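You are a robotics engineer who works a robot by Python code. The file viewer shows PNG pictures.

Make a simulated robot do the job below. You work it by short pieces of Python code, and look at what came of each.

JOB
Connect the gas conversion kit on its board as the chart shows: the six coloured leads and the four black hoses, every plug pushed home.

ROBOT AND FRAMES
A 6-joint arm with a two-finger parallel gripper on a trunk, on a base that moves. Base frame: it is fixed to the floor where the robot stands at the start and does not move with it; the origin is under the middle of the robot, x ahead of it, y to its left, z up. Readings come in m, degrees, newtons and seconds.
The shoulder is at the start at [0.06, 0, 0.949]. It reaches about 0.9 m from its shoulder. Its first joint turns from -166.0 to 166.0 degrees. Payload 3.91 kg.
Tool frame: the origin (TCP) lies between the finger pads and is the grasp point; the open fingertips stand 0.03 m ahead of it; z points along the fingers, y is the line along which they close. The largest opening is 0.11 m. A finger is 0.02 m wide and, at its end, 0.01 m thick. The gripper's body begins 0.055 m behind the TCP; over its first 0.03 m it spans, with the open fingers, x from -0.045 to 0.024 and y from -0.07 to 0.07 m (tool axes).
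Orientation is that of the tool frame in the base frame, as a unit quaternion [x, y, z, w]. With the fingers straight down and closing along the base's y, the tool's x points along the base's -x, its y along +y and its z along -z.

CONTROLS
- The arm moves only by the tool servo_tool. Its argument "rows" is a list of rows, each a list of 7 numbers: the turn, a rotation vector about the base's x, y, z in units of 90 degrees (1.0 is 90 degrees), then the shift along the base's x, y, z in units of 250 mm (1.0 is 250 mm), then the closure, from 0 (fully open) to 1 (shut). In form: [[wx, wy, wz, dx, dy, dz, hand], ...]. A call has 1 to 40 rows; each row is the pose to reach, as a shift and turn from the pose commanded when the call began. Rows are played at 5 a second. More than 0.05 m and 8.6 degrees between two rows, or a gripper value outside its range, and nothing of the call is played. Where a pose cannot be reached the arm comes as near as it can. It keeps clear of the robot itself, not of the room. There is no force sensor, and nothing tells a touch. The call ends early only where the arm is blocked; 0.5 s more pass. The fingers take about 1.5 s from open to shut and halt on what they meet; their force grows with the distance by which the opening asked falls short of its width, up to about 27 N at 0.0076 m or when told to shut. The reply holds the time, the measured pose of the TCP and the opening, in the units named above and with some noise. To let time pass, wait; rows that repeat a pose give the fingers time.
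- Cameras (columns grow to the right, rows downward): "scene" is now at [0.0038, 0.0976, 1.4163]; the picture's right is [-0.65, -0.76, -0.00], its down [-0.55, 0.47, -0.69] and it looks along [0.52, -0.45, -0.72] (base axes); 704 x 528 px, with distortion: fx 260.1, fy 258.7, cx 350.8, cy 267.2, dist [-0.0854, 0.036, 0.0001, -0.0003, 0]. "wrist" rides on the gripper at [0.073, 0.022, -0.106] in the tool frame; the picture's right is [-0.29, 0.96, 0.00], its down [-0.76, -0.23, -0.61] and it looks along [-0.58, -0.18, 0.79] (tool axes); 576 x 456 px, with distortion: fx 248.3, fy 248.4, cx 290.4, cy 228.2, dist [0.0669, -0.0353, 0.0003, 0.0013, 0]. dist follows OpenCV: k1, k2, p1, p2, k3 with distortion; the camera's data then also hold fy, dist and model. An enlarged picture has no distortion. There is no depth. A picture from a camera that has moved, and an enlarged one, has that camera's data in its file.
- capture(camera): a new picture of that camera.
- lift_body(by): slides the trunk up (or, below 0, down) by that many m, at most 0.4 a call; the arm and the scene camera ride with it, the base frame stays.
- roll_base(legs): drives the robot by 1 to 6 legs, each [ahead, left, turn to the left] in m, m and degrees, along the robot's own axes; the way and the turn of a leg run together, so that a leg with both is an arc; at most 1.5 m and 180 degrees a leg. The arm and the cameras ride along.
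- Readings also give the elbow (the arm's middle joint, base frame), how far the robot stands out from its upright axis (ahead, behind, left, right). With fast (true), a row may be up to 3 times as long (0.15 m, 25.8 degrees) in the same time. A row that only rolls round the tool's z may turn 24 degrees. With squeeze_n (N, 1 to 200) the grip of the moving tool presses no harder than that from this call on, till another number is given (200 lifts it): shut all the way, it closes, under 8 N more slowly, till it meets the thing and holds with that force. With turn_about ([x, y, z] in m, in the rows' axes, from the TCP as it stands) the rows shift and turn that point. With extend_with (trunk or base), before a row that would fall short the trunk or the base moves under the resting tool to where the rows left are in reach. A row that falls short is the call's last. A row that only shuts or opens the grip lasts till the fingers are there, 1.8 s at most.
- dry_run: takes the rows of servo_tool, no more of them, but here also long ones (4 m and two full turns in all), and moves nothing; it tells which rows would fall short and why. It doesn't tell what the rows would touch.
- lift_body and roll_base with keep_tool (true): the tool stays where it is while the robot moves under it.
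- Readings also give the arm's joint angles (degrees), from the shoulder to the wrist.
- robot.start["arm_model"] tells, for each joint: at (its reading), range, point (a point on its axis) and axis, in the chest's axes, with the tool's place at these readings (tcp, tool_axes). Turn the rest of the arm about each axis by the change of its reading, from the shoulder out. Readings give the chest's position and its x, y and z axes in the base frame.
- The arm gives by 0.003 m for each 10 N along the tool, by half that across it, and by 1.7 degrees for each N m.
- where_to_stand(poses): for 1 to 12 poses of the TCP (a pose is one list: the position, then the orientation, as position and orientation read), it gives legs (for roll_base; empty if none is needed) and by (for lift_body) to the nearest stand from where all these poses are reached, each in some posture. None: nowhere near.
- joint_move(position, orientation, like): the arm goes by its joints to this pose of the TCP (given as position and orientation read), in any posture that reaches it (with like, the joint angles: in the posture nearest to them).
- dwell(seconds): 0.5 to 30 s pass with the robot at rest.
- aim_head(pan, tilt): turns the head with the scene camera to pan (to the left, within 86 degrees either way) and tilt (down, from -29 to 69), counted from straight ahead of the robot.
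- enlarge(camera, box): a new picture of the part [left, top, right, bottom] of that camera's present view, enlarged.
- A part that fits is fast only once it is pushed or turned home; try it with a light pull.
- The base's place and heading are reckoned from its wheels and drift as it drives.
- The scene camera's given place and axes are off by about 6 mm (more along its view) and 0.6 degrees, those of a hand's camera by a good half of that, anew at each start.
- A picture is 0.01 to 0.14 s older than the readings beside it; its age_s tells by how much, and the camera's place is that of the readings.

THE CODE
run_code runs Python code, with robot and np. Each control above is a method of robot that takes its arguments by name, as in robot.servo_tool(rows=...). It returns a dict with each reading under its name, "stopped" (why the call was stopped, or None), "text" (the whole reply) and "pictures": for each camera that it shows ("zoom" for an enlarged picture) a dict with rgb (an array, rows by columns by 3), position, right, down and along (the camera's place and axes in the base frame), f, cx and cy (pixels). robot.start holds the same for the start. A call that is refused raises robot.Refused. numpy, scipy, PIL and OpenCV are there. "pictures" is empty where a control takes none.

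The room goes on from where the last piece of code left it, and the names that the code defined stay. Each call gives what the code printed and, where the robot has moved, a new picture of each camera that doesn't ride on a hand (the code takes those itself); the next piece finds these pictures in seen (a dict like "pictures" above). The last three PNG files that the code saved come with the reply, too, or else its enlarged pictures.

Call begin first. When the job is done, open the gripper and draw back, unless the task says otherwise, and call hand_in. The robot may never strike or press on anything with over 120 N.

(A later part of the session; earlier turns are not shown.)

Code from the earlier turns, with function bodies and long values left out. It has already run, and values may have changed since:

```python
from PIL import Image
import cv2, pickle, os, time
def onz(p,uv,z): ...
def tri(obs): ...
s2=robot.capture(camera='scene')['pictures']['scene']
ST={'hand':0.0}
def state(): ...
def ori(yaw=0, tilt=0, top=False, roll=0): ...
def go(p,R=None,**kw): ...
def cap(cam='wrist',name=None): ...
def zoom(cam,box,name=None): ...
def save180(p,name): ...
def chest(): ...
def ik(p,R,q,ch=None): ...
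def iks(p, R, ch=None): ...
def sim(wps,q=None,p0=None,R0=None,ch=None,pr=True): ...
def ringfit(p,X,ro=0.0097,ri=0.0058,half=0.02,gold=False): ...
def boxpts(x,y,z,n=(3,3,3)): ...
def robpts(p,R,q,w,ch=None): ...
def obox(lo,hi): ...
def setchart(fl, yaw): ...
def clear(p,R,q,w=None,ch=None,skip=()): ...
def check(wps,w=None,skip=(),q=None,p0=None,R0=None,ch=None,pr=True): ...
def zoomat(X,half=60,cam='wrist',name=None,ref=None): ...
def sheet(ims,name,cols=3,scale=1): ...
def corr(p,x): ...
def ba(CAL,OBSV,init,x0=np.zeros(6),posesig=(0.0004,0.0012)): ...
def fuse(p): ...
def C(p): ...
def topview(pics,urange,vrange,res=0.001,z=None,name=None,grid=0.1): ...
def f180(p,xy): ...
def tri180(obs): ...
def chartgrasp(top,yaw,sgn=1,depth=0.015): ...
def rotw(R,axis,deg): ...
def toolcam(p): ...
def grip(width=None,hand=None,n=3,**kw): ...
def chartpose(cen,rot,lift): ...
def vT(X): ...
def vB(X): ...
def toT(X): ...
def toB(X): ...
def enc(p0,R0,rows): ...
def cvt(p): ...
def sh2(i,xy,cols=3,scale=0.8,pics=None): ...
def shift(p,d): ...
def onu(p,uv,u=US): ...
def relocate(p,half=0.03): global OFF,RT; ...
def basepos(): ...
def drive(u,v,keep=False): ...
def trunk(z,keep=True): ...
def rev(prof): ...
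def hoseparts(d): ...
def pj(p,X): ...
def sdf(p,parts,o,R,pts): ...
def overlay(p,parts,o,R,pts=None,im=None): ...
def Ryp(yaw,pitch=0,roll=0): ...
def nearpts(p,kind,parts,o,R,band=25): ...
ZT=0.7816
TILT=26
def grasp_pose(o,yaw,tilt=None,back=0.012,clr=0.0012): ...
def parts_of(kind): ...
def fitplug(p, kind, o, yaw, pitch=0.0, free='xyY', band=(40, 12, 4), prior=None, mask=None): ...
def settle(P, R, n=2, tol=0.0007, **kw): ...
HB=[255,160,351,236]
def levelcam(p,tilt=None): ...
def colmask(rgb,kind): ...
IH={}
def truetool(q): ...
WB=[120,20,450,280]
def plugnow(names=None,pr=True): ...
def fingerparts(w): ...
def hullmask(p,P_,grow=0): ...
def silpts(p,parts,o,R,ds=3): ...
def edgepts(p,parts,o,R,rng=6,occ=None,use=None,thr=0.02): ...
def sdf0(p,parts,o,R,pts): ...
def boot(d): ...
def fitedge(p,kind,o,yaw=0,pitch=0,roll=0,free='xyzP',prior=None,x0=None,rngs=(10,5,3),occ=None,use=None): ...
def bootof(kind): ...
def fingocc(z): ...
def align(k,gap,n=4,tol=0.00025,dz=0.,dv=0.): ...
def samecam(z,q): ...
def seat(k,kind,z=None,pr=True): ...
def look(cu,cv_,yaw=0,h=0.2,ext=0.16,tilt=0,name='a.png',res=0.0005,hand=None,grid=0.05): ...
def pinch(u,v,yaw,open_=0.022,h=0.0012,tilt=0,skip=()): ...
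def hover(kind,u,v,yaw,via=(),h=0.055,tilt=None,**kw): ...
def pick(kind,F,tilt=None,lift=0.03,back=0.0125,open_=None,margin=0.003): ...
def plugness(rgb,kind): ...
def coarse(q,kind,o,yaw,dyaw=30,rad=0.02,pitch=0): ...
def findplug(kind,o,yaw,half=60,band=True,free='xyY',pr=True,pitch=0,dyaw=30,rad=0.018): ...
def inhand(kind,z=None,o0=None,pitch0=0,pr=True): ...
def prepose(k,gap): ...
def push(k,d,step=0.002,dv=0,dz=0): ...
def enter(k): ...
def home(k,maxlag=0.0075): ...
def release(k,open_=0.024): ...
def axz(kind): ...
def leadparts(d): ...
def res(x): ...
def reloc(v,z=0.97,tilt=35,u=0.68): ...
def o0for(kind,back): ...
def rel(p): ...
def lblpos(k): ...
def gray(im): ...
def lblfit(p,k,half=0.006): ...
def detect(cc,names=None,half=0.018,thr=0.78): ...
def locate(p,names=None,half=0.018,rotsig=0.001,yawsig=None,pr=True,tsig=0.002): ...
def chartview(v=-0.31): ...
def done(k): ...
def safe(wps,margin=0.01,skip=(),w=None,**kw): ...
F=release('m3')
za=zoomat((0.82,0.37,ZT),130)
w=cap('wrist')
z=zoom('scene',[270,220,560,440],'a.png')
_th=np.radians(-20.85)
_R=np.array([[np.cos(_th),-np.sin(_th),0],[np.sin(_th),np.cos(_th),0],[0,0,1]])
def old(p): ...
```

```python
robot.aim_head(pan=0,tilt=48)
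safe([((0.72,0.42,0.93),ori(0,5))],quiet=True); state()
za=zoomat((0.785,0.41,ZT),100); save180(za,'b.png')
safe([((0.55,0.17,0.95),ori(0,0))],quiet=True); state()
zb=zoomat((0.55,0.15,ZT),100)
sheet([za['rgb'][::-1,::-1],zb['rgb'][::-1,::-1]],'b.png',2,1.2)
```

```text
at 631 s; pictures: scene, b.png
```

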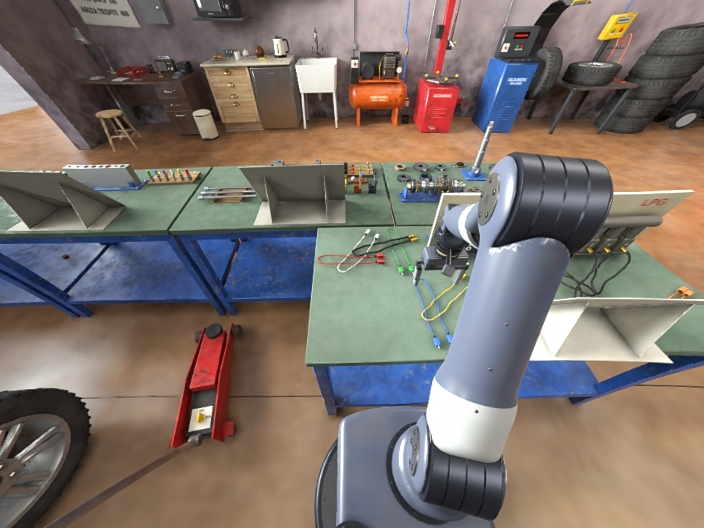

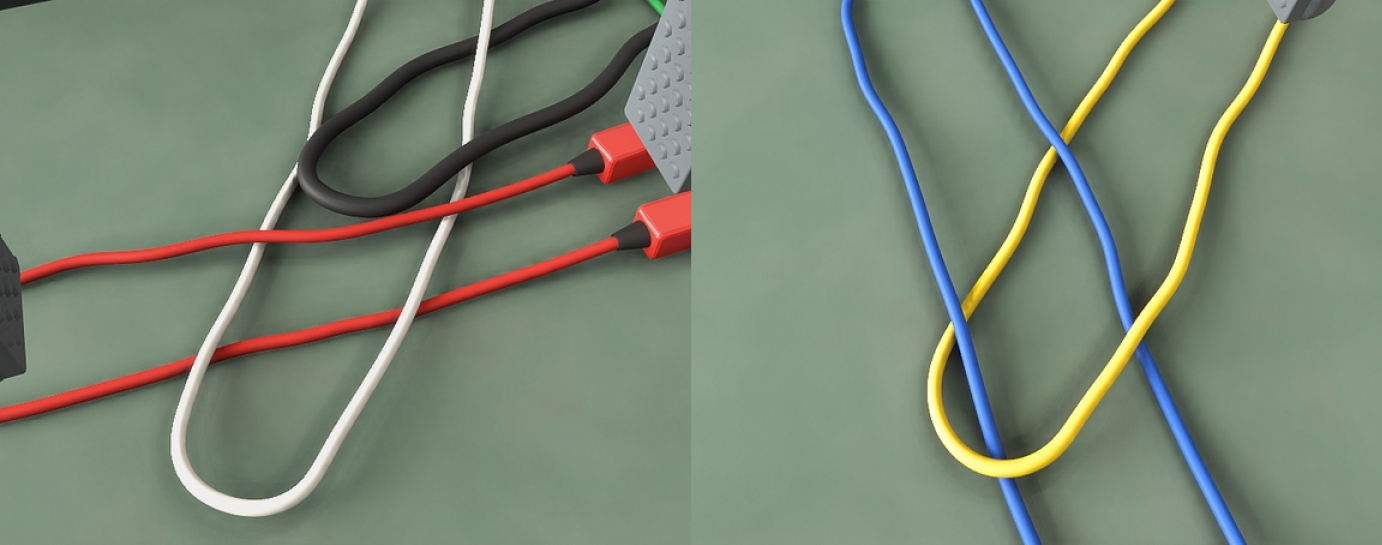

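```python
safe([((0.58,0.25,1.05),ori(0,10))],quiet=True)
drive(0.068,0.33)
p=reloc(0.08,u=0.69)
safe([((0.70,0.25,1.0),ori(-30,20)),((0.80,0.31,0.90),ori(-60,20))],quiet=True); state()
za=zoomat((0.838,0.282,ZT),110)
t,_=topview([za],(0.78,0.90),(0.22,0.35),0.00025,grid=0.02,z=ZT+0.005)
sheet([t,za['rgb'][::-1,::-1]],'a.png',2)
```

```text
base [0.0688 0.3278 0.3512] None tool [0.5964 0.3139 1.0517]
locate ['c1', 'c2', 'c3', 'c4', 'cV', 'Lc1', 'Lc2', 'Lc3', 'Lc4', 'LcV'] shift mm [ 0.6  0.3 -1. ] deg [-0.  0.  0.] rms 0.16
base [0.0694 0.328  0.3551]
at 640 s; pictures: scene, a.png
```

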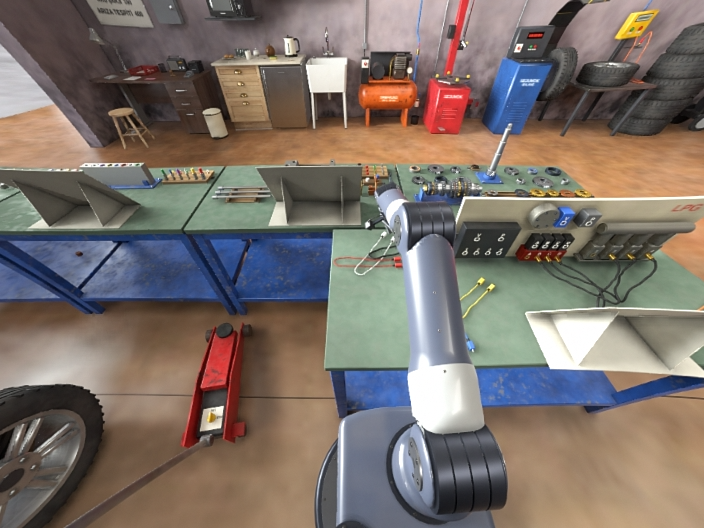

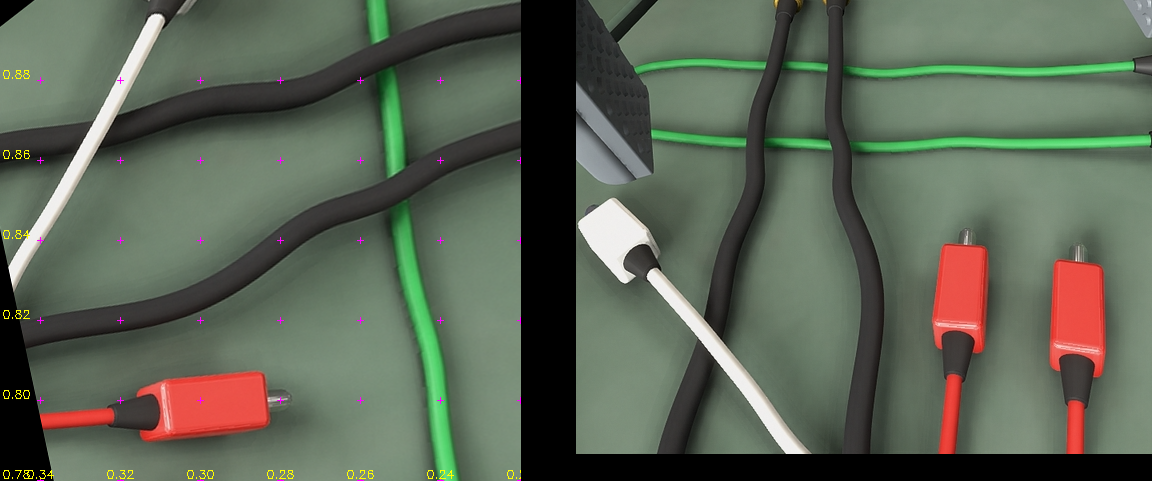

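```python
P,R=pinch(0.835,0.2865,-56,open_=0.019,h=0.001,tilt=20)
robot.aim_head(pan=5,tilt=45)
ims=[]
for d in [(-0.005,0.015,0.05),(-0.02,0.04,0.12),(-0.06,0.07,0.19)]:
    safe([(P+d,R)],step=0.01,margin=0.0,quiet=True); ims.append(cap('wrist')['rgb'][::-1,::-1]); ims.append(zoom('scene',[310,190,460,302])['rgb'])
sheet(ims[0::2]+ims[1::2],'a.png',3,0.7)
```

```text
at [0.8304 0.293  0.8749] err mm [ 1.1 -2.   0.7] deg [ 0.07  0.01 -0.1 ] w 0.0195 q [-1.4, 75.3, 0.0, 29.5, -18.5, 65.5, 64.0]
settled err [0.4 1.4 1.5] [ 0.07  0.01 -0.1 ]
pinched 0.0061 [ 0.7 -0.3 -0.1]
at 656 s; pictures: scene, a.png
```

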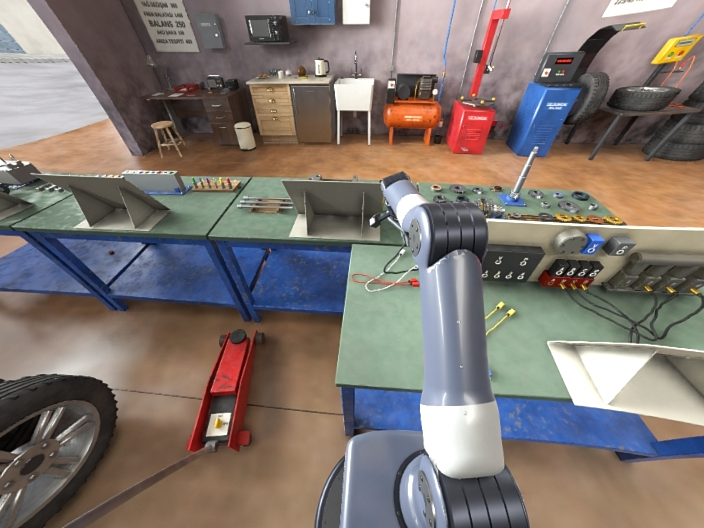

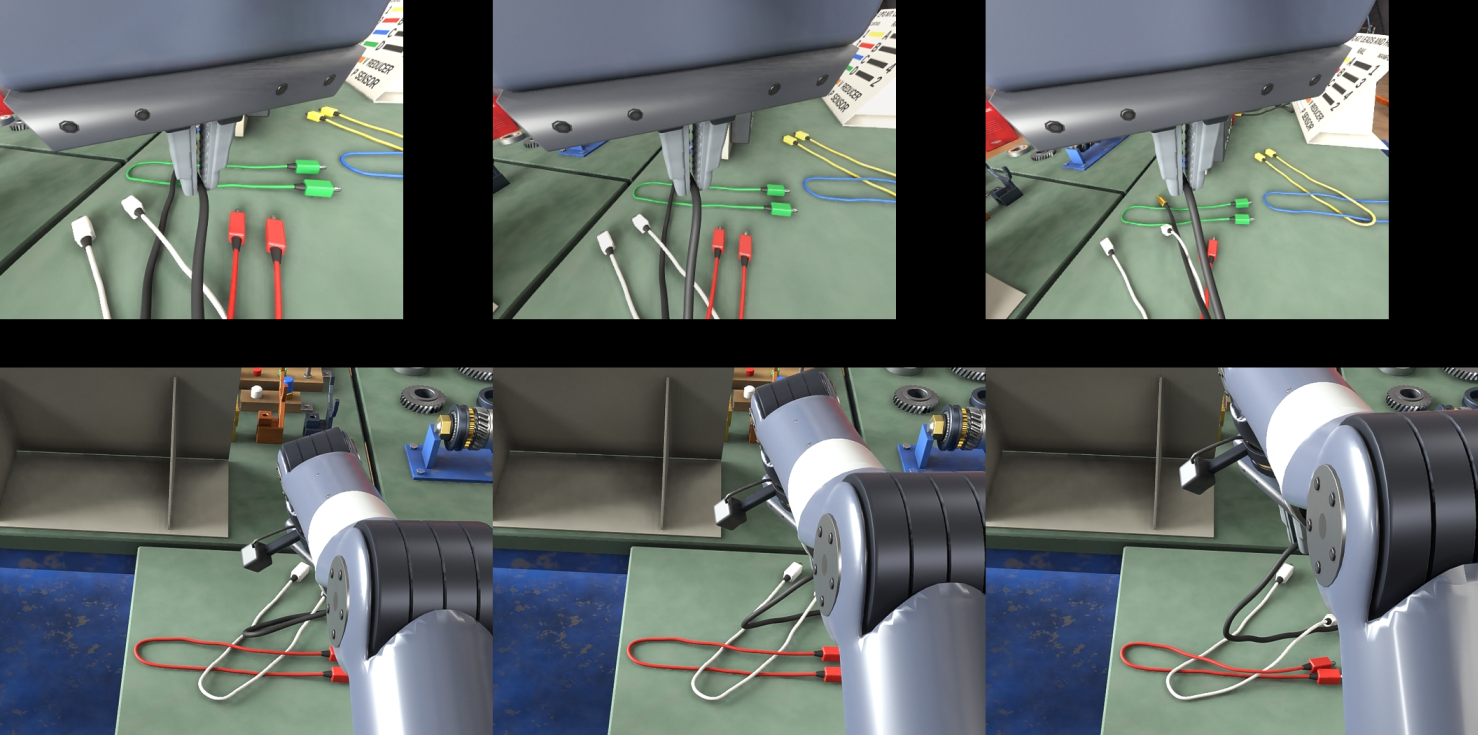

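```python
trunk(1.13)
ims=[]
for Pn,Rn in [((0.79,0.37,1.07),ori(-50,22)),((0.79,0.39,1.14),ori(-45,25)),((0.77,0.40,1.21),ori(-40,25))]:
    safe([(Pn,Rn)],step=0.012,quiet=True); ims.append(cap('wrist')['rgb'][::-1,::-1]); ims.append(zoom('scene',[320,190,470,302])['rgb'])
sheet(ims[0::2]+ims[1::2],'a.png',3,0.7)
```

```text
chest z 1.1273 None [0.771  0.3654 1.0049]
at 667 s; pictures: scene, a.png
```

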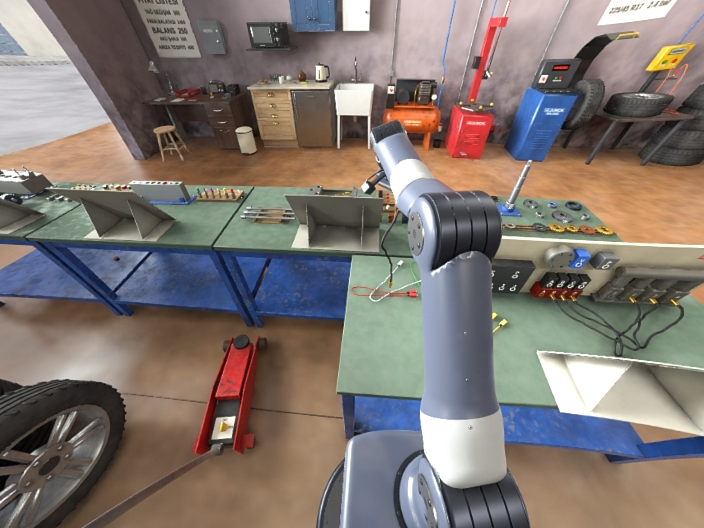

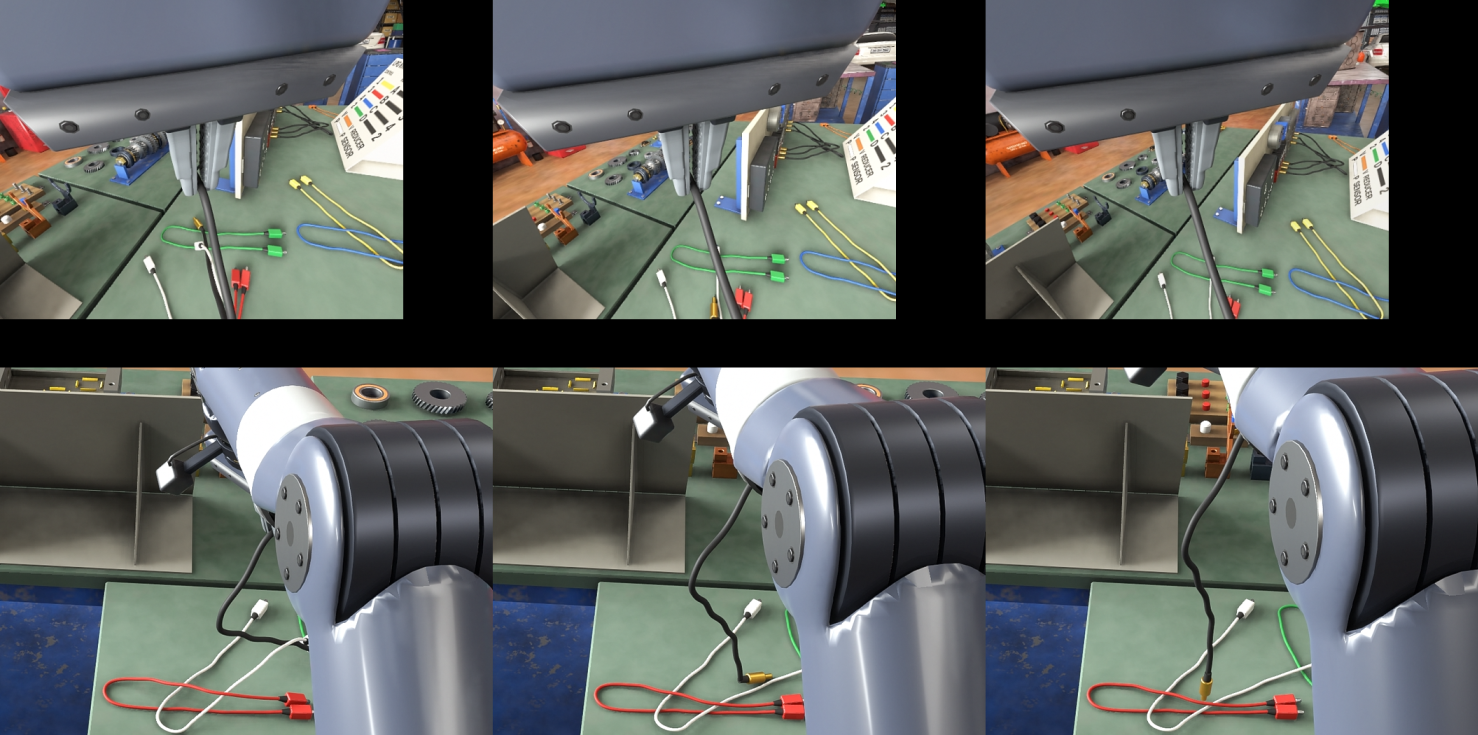

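```python
R=ori(-20,20)
safe([((0.77,0.36,1.26),ori(-30,25)),((0.755,0.33,1.25),ori(-20,25))],step=0.012,quiet=True); robot.dwell(seconds=1)
safe([((0.755,0.33,1.19),ori(-20,25)),((0.68,0.35,1.08),R),((0.58,0.38,0.95),R)],step=0.012,quiet=True); s_a=zoom('scene',[300,220,500,400])
Pe=np.array([0.53,0.39,ZT+0.002+0.0034])-0.03*R[:,2]
safe([(Pe+[0,0,0.02],R),(Pe,R)],step=0.012,quiet=True,margin=0.0); grip(0.024,n=3); go(ST['pc']+[0,0,0.08],step=0.02,quiet=True)
z,t=look(0.60,0.34,0,0.36,tilt=0,ext=0.3,res=0.001,hand=0,name=None)
sheet([s_a['rgb'],t],'a.png',2)
```

```text
at [0.5965 0.3386 1.1403] err mm [-3.5 -1.4 -1.3] deg [ 0.15 -0.21  0.17] w 0.11 q [-0.6, 28.9, 0.0, 75.6, 0.1, 75.2, 0.7]
at 691 s; pictures: scene, a.png
```

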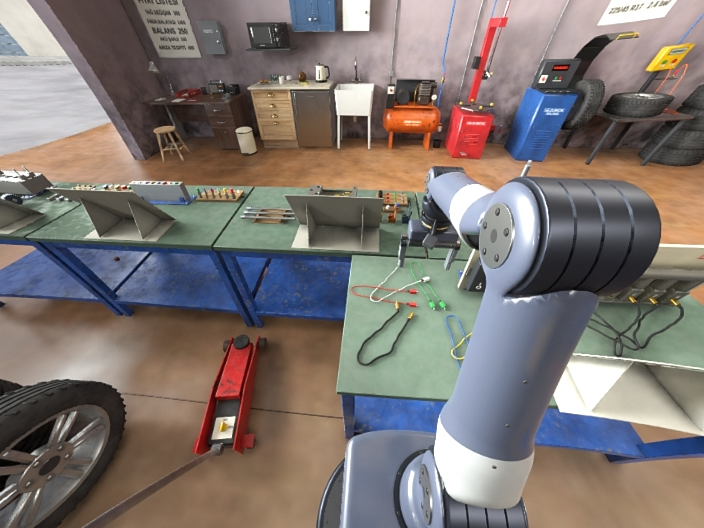

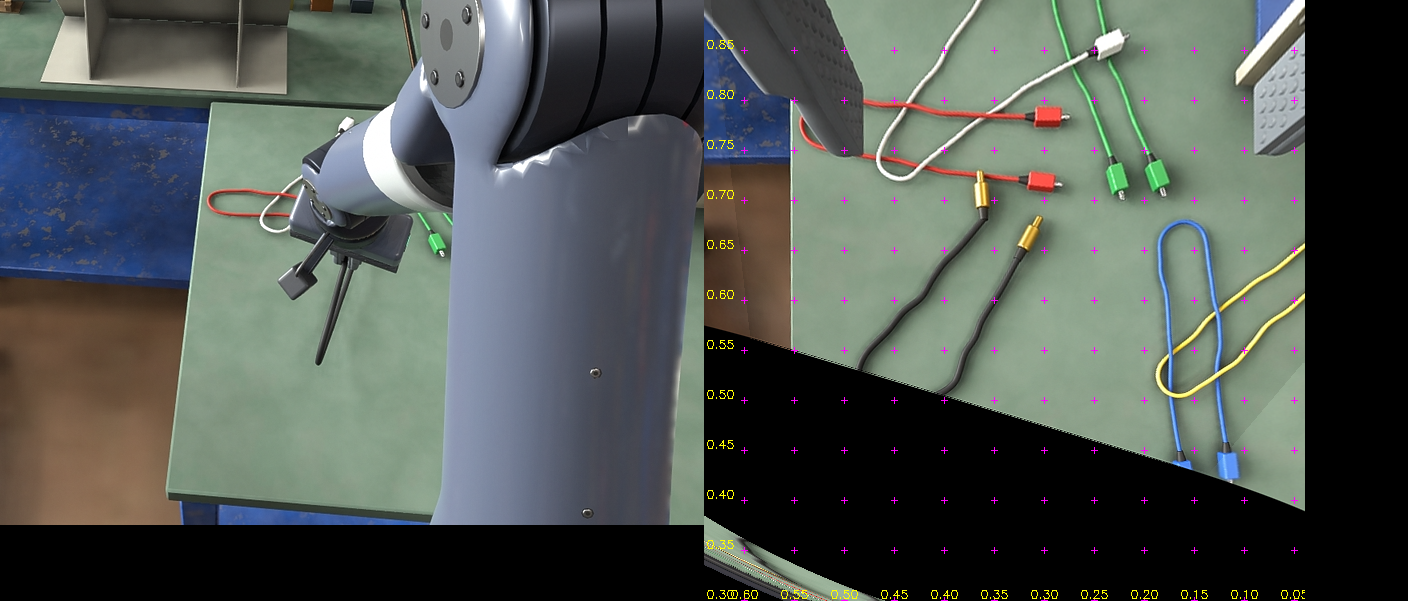

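```python
trunk(1.04)
F=hover('hose',0.673,0.309,-30)
F2,oN=pick('hose',F); IH['o0']=o0for('hose',0.0125); print(oN)
Fa=inhand('hose')
safe([((0.62,0.34,1.0),ori(-20,TILT))],step=0.02); trunk(1.13)
safe([((0.63,0.36,1.2),ori(0,TILT)),((0.66,0.35,1.37),ori(0,TILT))],step=0.02); robot.dwell(seconds=1.5); state(); s_b=cap('scene')
Fb=inhand('hose')
sheet([Fa['im'],s_b['rgb'][100:,250:600]],'a.png',2,0.8)
```

```text
chest z 1.0445 None [0.5966 0.3394 1.1421]
plug [0.6726 0.3104 0.7872] yaw -28.8 pitch 0.0 roll 0.0 n 157 med 0.31 score 0.65
plug [0.6711 0.3114 0.7872] yaw -28.7 pitch 0.0 roll 0.0 n 189 med 0.20 score 0.55
picked w 0.0125 err [ 0.3 -0.9 -0.2] q [-4.3, 52.6, 0.0, 91.7, -47.1, 19.3, 76.4]
[ 0.0249 -0.0009 -0.0267]
in hand [ 25.1  -1.  -27. ] pitch 0.2 yaw -0.2 n 98 med 0.19 tip [ 38.2  -1.1 -27. ]
at [0.6211 0.341  1.0017] err mm [1.1 1.  1.7] deg [-0.16  0.14  0.08] w 0.0125 q [-5.3, 26.6, 0.0, 94.0, -18.2, 37.1, 38.0]
chest z 1.1243 None [0.6193 0.3405 1.0005]
at [0.6599 0.3504 1.3697] err mm [-0.1  0.4 -0.3] deg [ 0.28  0.1  -0.28] w 0.0125 q [-2.2, 23.1, 0.0, 47.5, -1.2, 83.5, 2.9]
in hand [ 25.1  -1.  -27. ] pitch 0.4 yaw -0.3 n 97 med 0.16 tip [ 38.2  -1.1 -26.9]
at 717 s; pictures: scene, a.png
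```

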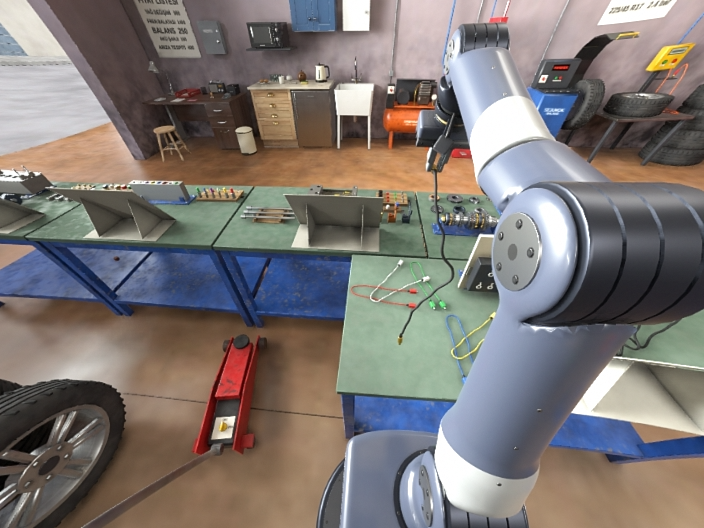

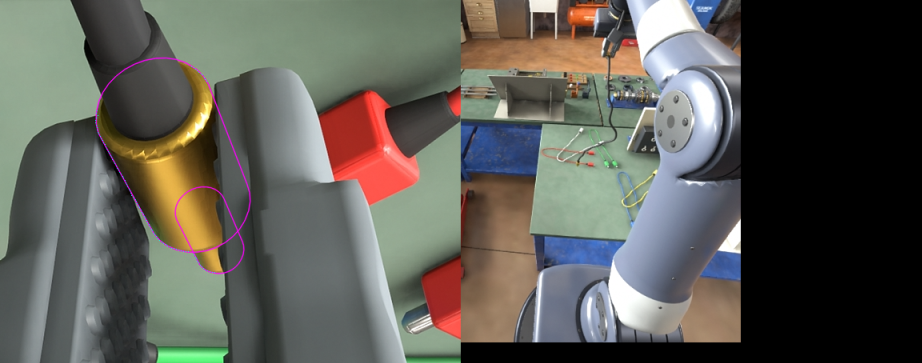

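```python
robot.dwell(seconds=8); a1=cap('scene'); robot.dwell(seconds=0.5); a2=cap('scene')
safe([((0.715,0.42,1.37),ori(0,TILT))],step=0.008)
robot.dwell(seconds=3)
drive(0.05,-0.28)
robot.aim_head(pan=0,tilt=48); robot.dwell(seconds=5); state(); a3=cap('scene'); robot.dwell(seconds=0.5); a4=cap('scene')
sheet([a1['rgb'][130:400,340:520],a2['rgb'][130:400,340:520],a3['rgb'][130:400,260:440],a4['rgb'][130:400,260:440]],'a.png',4,1.6)
```

```text
at [0.7182 0.4215 1.3699] err mm [ 3.2  1.5 -0.1] deg [ 0.12  0.04 -0.57] w 0.0125 q [-9.9, 36.2, 0.0, 28.2, -4.5, 90.0, 9.7]
base [ 0.0426 -0.2676  0.2551] None tool [ 0.6966 -0.1766  1.3706]
at 749 s; pictures: scene, a.png
```

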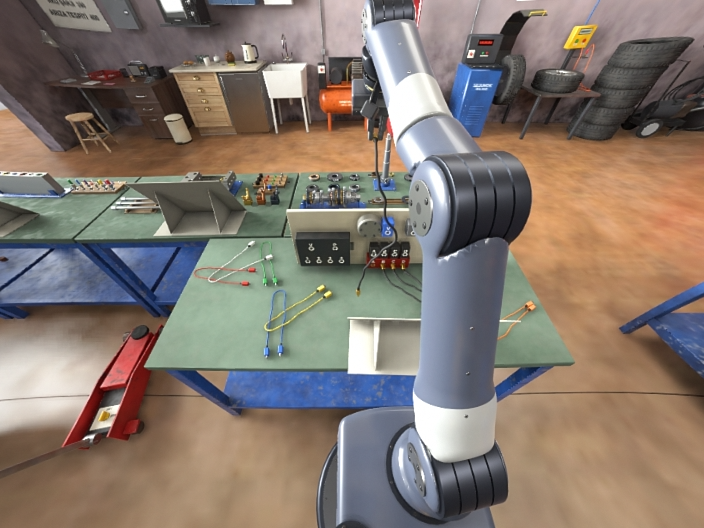

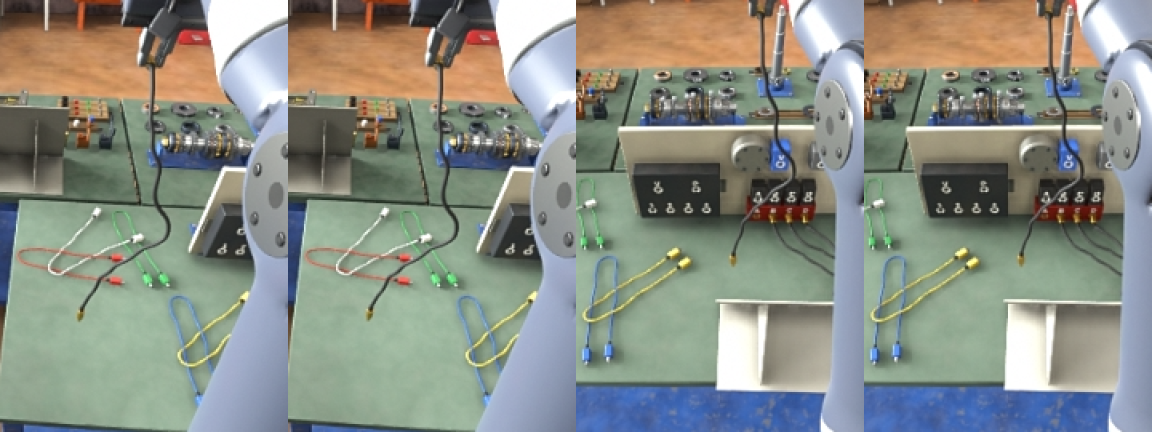

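```python
print(tri([(rel(a1),(340+81/1.6,130+315/1.6)),(rel(a3),(359,293))]))
safe([((0.715,-0.13,1.34),ori(0,TILT))],step=0.008,quiet=True); robot.dwell(seconds=3)
safe([((0.715,-0.13,1.285),ori(0,TILT)),((0.715,-0.165,1.22),ori(0,TILT))],step=0.012,quiet=True); s_a=zoom('scene',[300,200,500,350])
safe([((0.71,-0.30,1.09),ori(0,TILT)),((0.70,-0.45,0.96),ori(0,TILT))],step=0.015); state(); s_b=zoom('scene',[300,200,500,350])
p=zoom('wrist',WB); relocate(p,half=0.024)
trunk(1.06)
safe([((0.70,-0.4614,0.91),ori(0,TILT))],step=0.015,quiet=True); s_c=zoom('scene',[300,200,500,350])
sheet([s_a['rgb'],s_b['rgb'],s_c['rgb'],p['rgb']],'a.png',2,0.7)
```

```text
(array([-0.0552,  0.0405, -0.5711]), [array([ 1.4, -1.3]), array([-1.2,  1.3])])
at [ 0.6992 -0.4489  0.9583] err mm [-0.8  1.1 -1.7] deg [ 0.04  0.17 -0.33] w 0.0125 q [20.3, 54.2, 0.0, 70.8, 16.7, 31.6, -32.5]
locate ['LhD', 'Lm2', 'Lm3'] shift mm [0.3 2.4 1. ] deg [-0.   -0.    0.08] rms 0.05
chest z 1.0596 None [ 0.6992 -0.4463  0.9585]
at 767 s; pictures: scene, a.png
```

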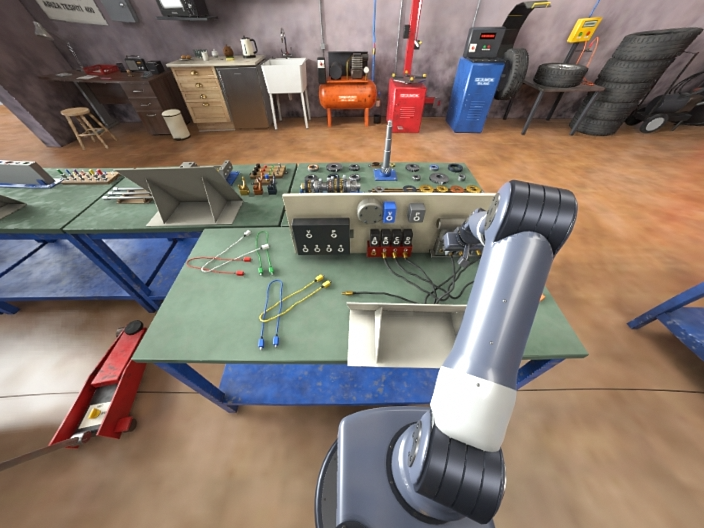

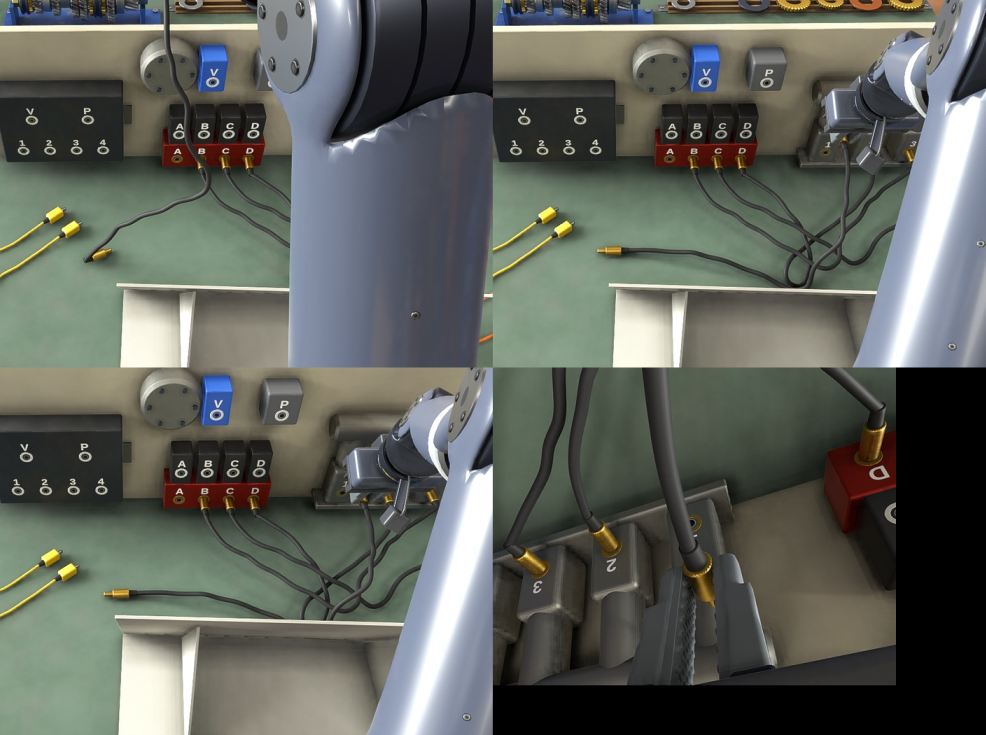

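```python
enter('m1'); home('m1')
zb=zoom('wrist',HB)
assert ST['depth']>0.0112
F=release('m1'); done('m1')
safe([((0.66,-0.33,1.02),ori(0,10))],quiet=True)
z,t=look(0.56,-0.22,0,0.36,ext=0.26,res=0.0009,hand=0,name=None)
sheet([F['im'],t],'a.png',2)
```

```text
in hand [ 24.9  -1.  -26.9] pitch 0.8 yaw -0.2 n 98 med 0.34 tip [ 38.   -1.  -26.7]
locate ['Lm2'] shift mm [ 0.3  0.5 -0.1] deg [0. 0. 0.] rms 0.03
 tip err mm [-12.14   0.48   2.67] axis deg [0.2  1.08] cmd-read [-1.   0.3 -2.9]
 tip err mm [-0.17 -0.06 -0.82] axis deg [-0.24 -0.04] cmd-read [ 0.2  0.5 -1.6]
 tip err mm [ 0.54 -0.56  0.18] axis deg [-0.3  -0.05] cmd-read [-0.7  0.8 -1.7]
 tip err mm [-0.39  0.32  0.17] axis deg [-0.24  0.  ] cmd-read [-0.4 -0.1 -2. ]
  tip [-0.6  0.1  0.1] lag 0.2 ax [-0.3 -0.1]
  tip [ 2.3 -0.4 -0.6] lag 0.3 ax [-0.3 -0.2]
  tip [ 4.2 -0.4 -0.5] lag 1.4 ax [ 0.1 -0.4]
  tip [ 5.8 -0.1 -0.2] lag 2.8 ax [ 0.1 -0.5]
  tip [ 8.1 -0.5 -0.6] lag 3.5 ax [ 0.2 -0.6]
  tip [ 9.3 -0.6 -0.9] lag 5.3 ax [ 0.2 -0.9]
  tip [10.  -0.5 -0.8] lag 6.1 ax [ 0.2 -0.8]
  tip [13.  -0.3 -0.6] lag 4.6 ax [ 0.1 -0.7]
  tip [13.6 -0.3 -0.6] lag 5.5 ax [ 0.1 -0.8]
  tip [13.5 -0.2 -0.7] lag 7.1 ax [ 0.1 -1.1]
  tip [13.9 -0.6 -0.7] lag -1.4 ax [ 0.1 -0.1]
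seat m1 offset mm [ 0.32 -0.11  0.  ] n 116 med 0.24 roll 0.0
at [ 0.5599 -0.2195  1.1416] err mm [-0.1  0.5  0. ] deg [0.   0.   0.61] w 0.11 q [-5.1, 24.4, 0.0, 70.4, 0.1, 85.1, 4.7]
at 795 s; pictures: scene, a.png
```

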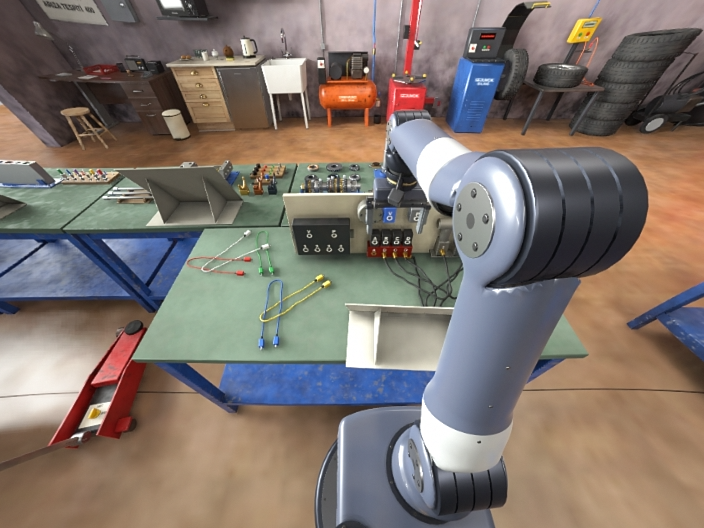

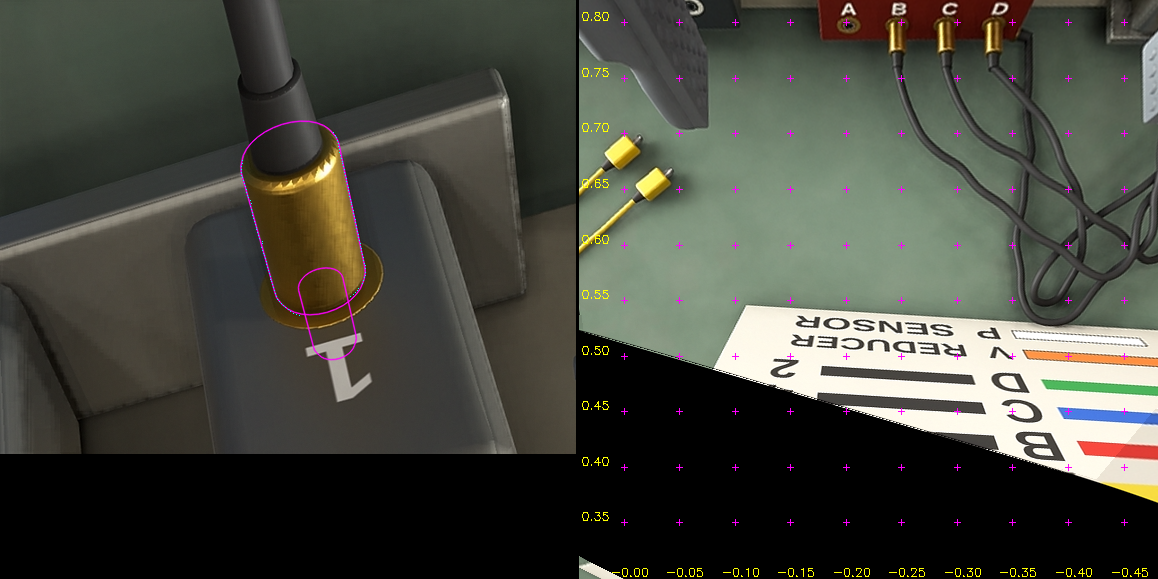

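```python
V=[]
for P,R in [((0.60,-0.33,1.0),ori(0,0)),((0.64,-0.30,0.98),ori(-80,10)),((0.62,-0.40,0.99),ori(60,0))]:
    safe([(P,R)],quiet=True); state(); V.append(zoom('wrist',[130,0,450,252]))
sheet([v['rgb'][::-1,::-1] for v in V],'a.png',3,0.9)
t,_=topview([V[0]],(0.50,0.84),(-0.52,-0.18),0.0005,grid=0.05,name='b.png')
```

```text
at 805 s; pictures: scene, a.png, b.png
```

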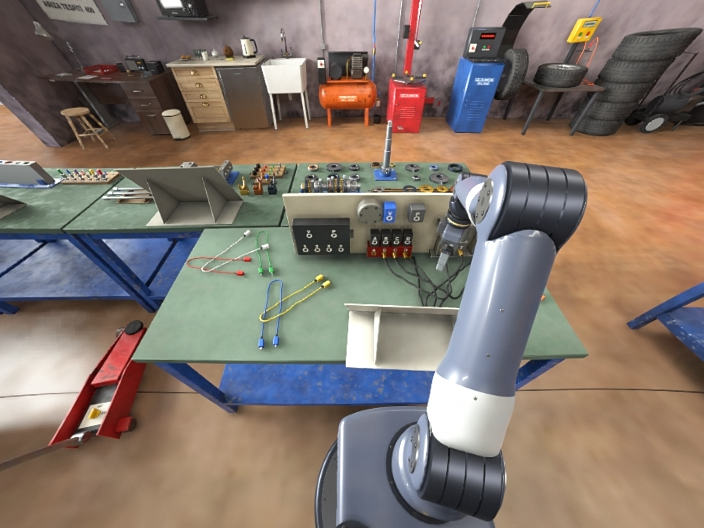

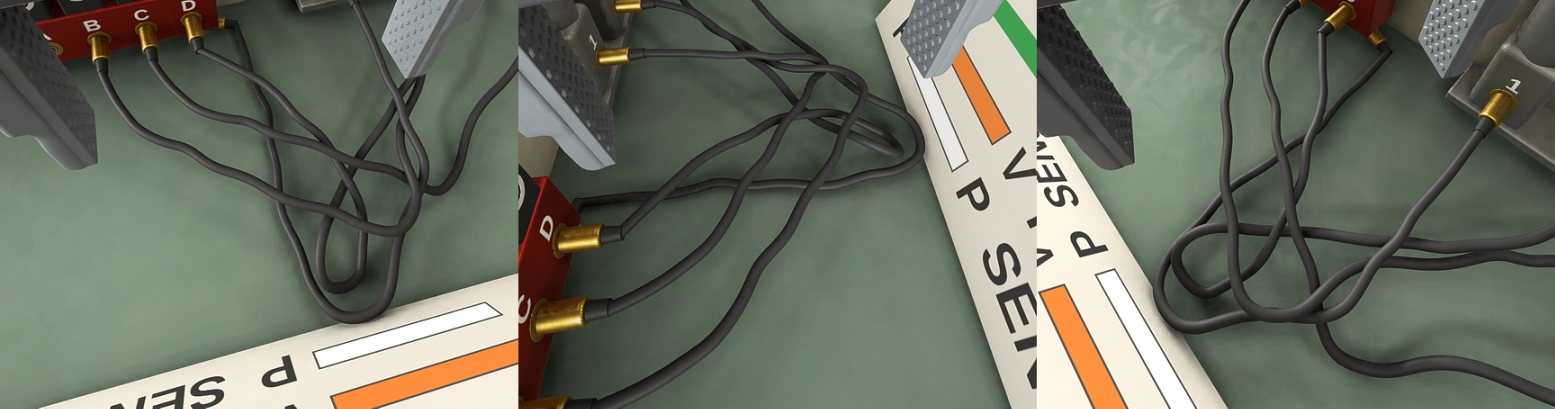

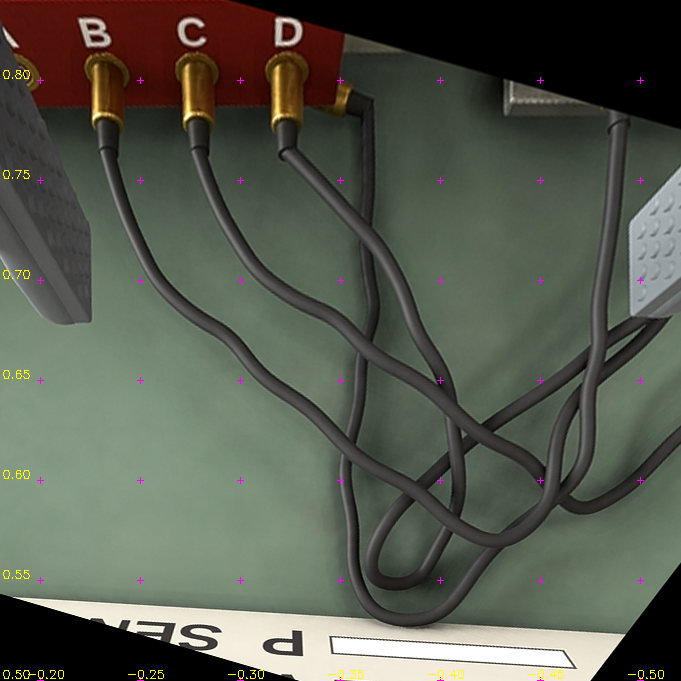

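```python
for P,R in [((0.56,-0.36,1.02),ori(120,0)),((0.60,-0.36,1.0),ori(-140,5)),((0.64,-0.40,0.98),ori(-30,10))]:
    safe([(P+np.array([0,0,0.06]),ori(0,0)),(P,R)],quiet=True); state(); V.append(zoom('wrist',[130,0,450,252]))
def hosemask(rgb):
    f=cv2.GaussianBlur(rgb.astype(np.float32),(0,0),0.8); r,g,b=f[...,0],f[...,1],f[...,2]
    return ((g-(r+b)/2)/(f.sum(2)/3+10)<0.055)&(f.max(2)<150)
def carve(V,ur,vr,zr,res=0.0015,maskf=hosemask,minv=4):
    us=np.arange(ur[1],ur[0],-res);vs=np.arange(vr[1],vr[0],-res);zs=np.arange(zr[0],zr[1],res)
    G=np.stack(np.meshgrid(us,vs,zs,indexing='ij'),-1).reshape(-1,3); bad=np.zeros(len(G),int); n=np.zeros(len(G),int)
    for p in V:
        q=C(p); m=cv2.dilate(maskf(p['rgb']).astype(np.uint8),np.ones((2,2),np.uint8)); oc=fingocc(p); uv=np.round(pj(q,G)).astype(int); H,W=m.shape
        ok=(uv[:,0]>=0)&(uv[:,0]<W)&(uv[:,1]>=0)&(uv[:,1]<H); uv[~ok]=0; ok&=oc[uv[:,1],uv[:,0]]==0
        n+=ok; bad+=ok&(m[uv[:,1],uv[:,0]]==0)
    occ=((bad==0)&(n>=minv)).reshape(len(us),len(vs),len(zs))
    return occ,us,vs,zs
def heightimg(occ,us,vs,zs,sc=4,grid=0.02):
    top=(occ*np.arange(1,len(zs)+1)).max(2); im=cv2.applyColorMap((top*255/len(zs)).astype(np.uint8),cv2.COLORMAP_JET)[...,::-1].copy(); im[top==0]=255
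    im=cv2.resize(im,None,fx=sc,fy=sc,interpolation=cv2.INTER_NEAREST); res=us[0]-us[1]
    for u in np.arange(np.ceil(us[-1]/grid)*grid,us[0],grid):
        y=int((us[0]-u)/res*sc+sc/2); cv2.putText(im,'%.2f'%u,(2,y),0,0.4,(0,0,0),1)
        for v in np.arange(np.ceil(vs[-1]/grid)*grid,vs[0],grid):
            x=int((vs[0]-v)/res*sc+sc/2); cv2.drawMarker(im,(x,y),(255,0,255),cv2.MARKER_CROSS,5); cv2.putText(im,'%.2f'%abs(v),(x-14,im.shape[0]-3),0,0.4,(0,0,0),1)
    return im
oc=carve(V,(0.515,0.76),(-0.50,-0.21),(ZT,ZT+0.06)); Image.fromarray(heightimg(*oc)).save('a.png')
```

```text
at 825 s; pictures: scene, a.png
```

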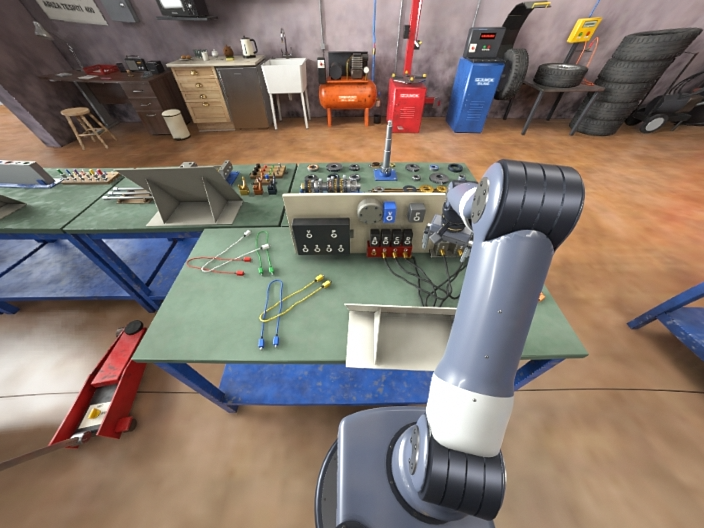

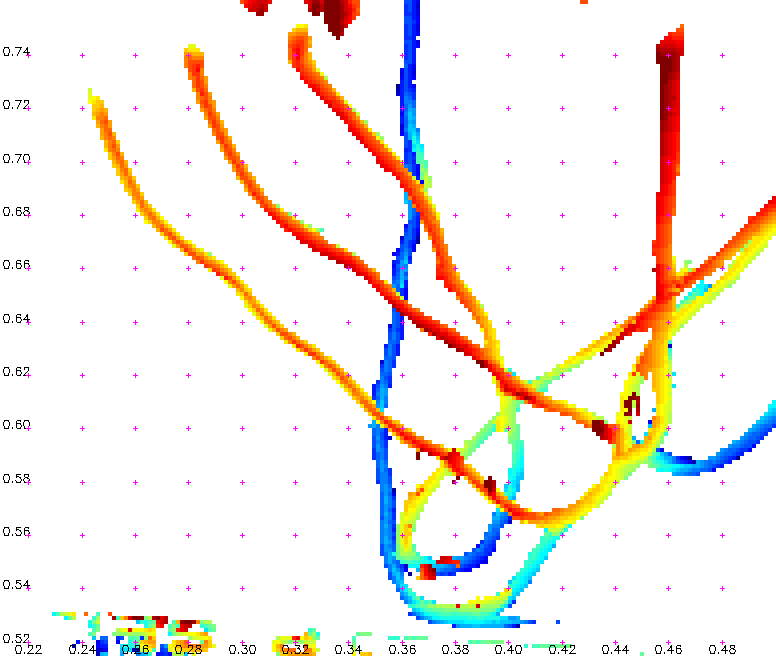

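```python
setchart((0.519,-0.53),176.5)
R=ori(4,0); op=0.014
def tipP(u,v,h,R): return np.array([u,v,ZT+h])-0.03*R[:,2]
safe([((0.60,-0.34,1.0),ori(0,0)),(tipP(0.574,-0.339,0.075,R),R)],hand=1-op/0.11,w=0.11,quiet=True); grip(op,n=3)
settle(tipP(0.574,-0.339,0.07,R),R,n=1)
off=ST['pc']-ST['p']
safe([(tipP(0.574,-0.339,0.020,R)+0.5*off,R)],step=0.012,quiet=True); state(); w0_=zoom('wrist',[210,90,390,232])
safe([(tipP(0.574,-0.353,0.020,R)+0.5*off,R)],step=0.005,quiet=True); state(); w1_=zoom('wrist',[210,90,390,232])
sheet([w0_['rgb'][::-1,::-1],w1_['rgb'][::-1,::-1]],'a.png',2)
print(ST['p'])
```

```text
settled err [-0.9 -0.1 -0.6] [-0.04 -0.36  0.21]
[ 0.5743 -0.3537  0.8325]
at 832 s; pictures: scene, a.png
```

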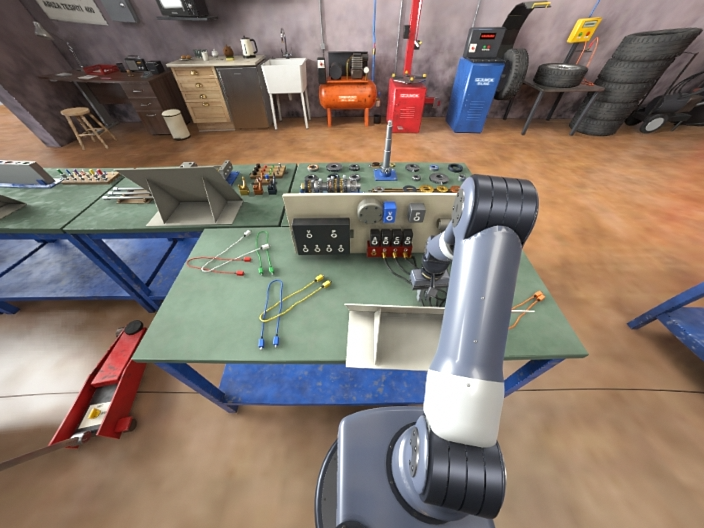

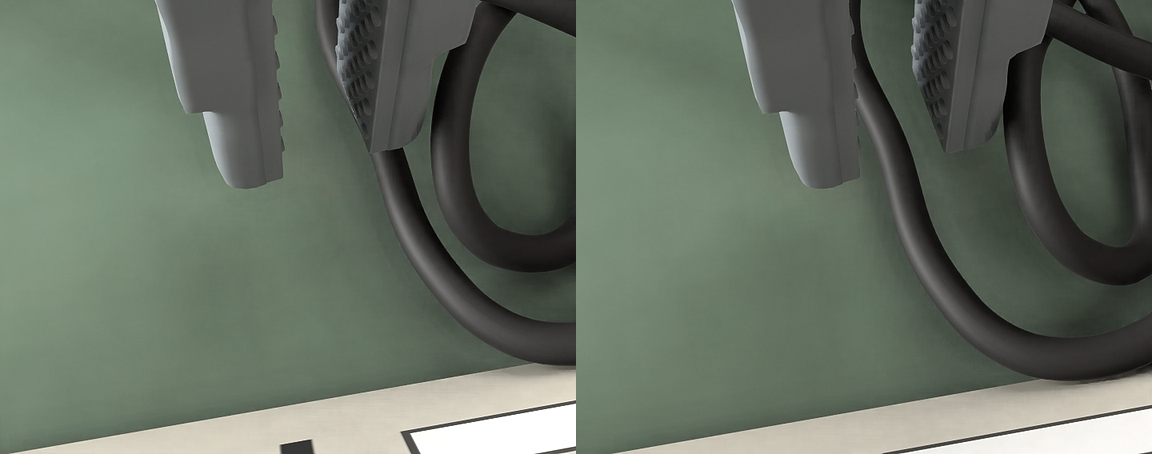

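```python
safe([(tipP(0.574,-0.352,0.003,R)+0.5*off,R)],step=0.005,quiet=True,margin=0.0); grip(hand=1.0,n=3); state(); print(ST['w'])
ims=[]
for u,v,y in [(0.572,-0.335,15),(0.575,-0.32,32),(0.582,-0.31,48),(0.59,-0.30,60)]:
    Rn=ori(y,0); safe([(tipP(u,v,0.004,Rn),Rn)],step=0.006,astep=3,quiet=True,margin=0.0); ims.append(zoom('scene',[300,210,480,345])['rgb'])
sheet(ims,'a.png',2,0.8); w=cap('wrist'); save180(w,'w.png')
```

```text
0.0061
at 841 s; pictures: scene, a.png, w.png
```

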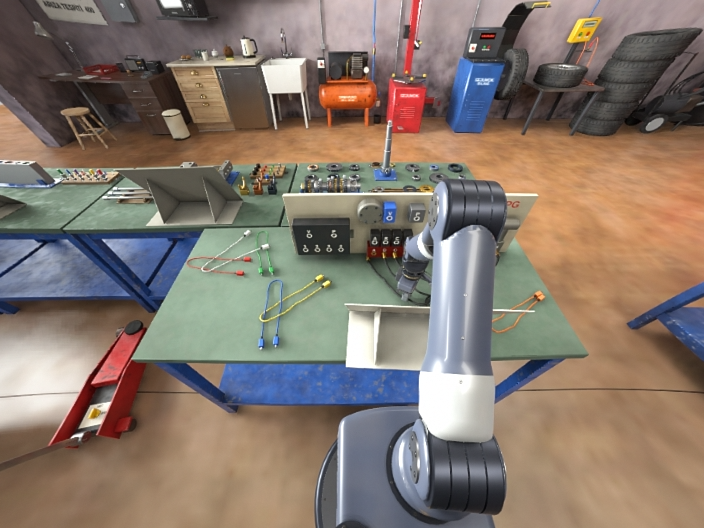

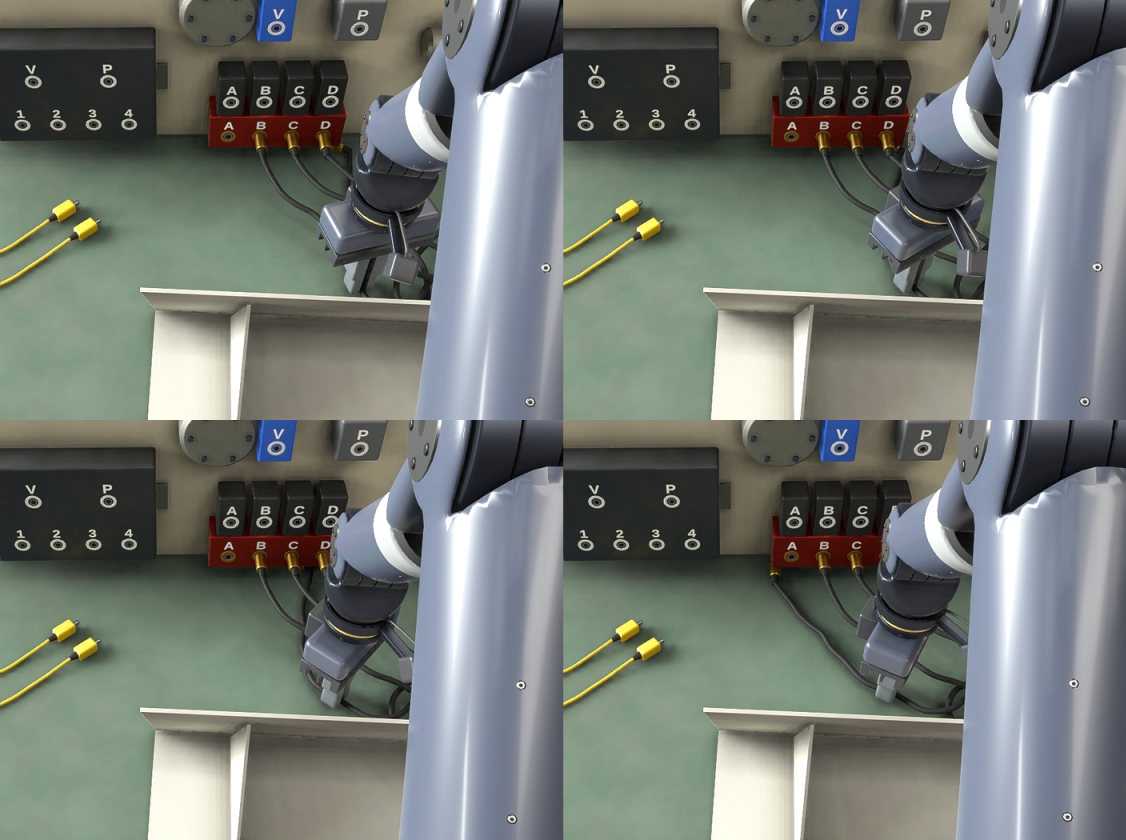

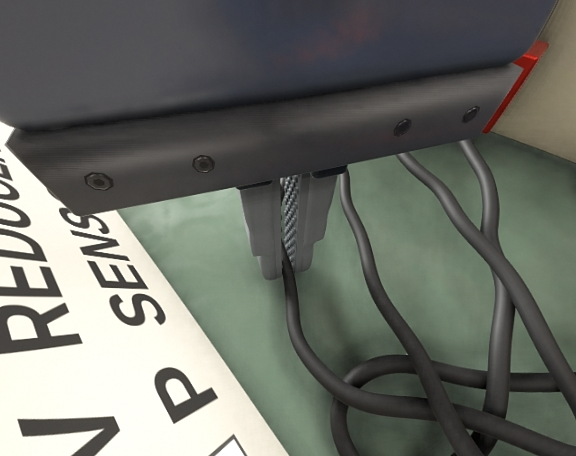

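```python
ims=[]
for u,v,y in [(0.585,-0.275,72),(0.58,-0.255,84),(0.575,-0.28,84)]:
    Rn=ori(y,0); safe([(tipP(u,v,0.004,Rn),Rn)],step=0.005,astep=2.5,quiet=True,margin=0.0); robot.dwell(seconds=1); ims.append(zoom('scene',[300,210,480,345])['rgb'])
sheet(ims,'a.png',3,0.7)
```

```text
at 849 s; pictures: scene, a.png
```

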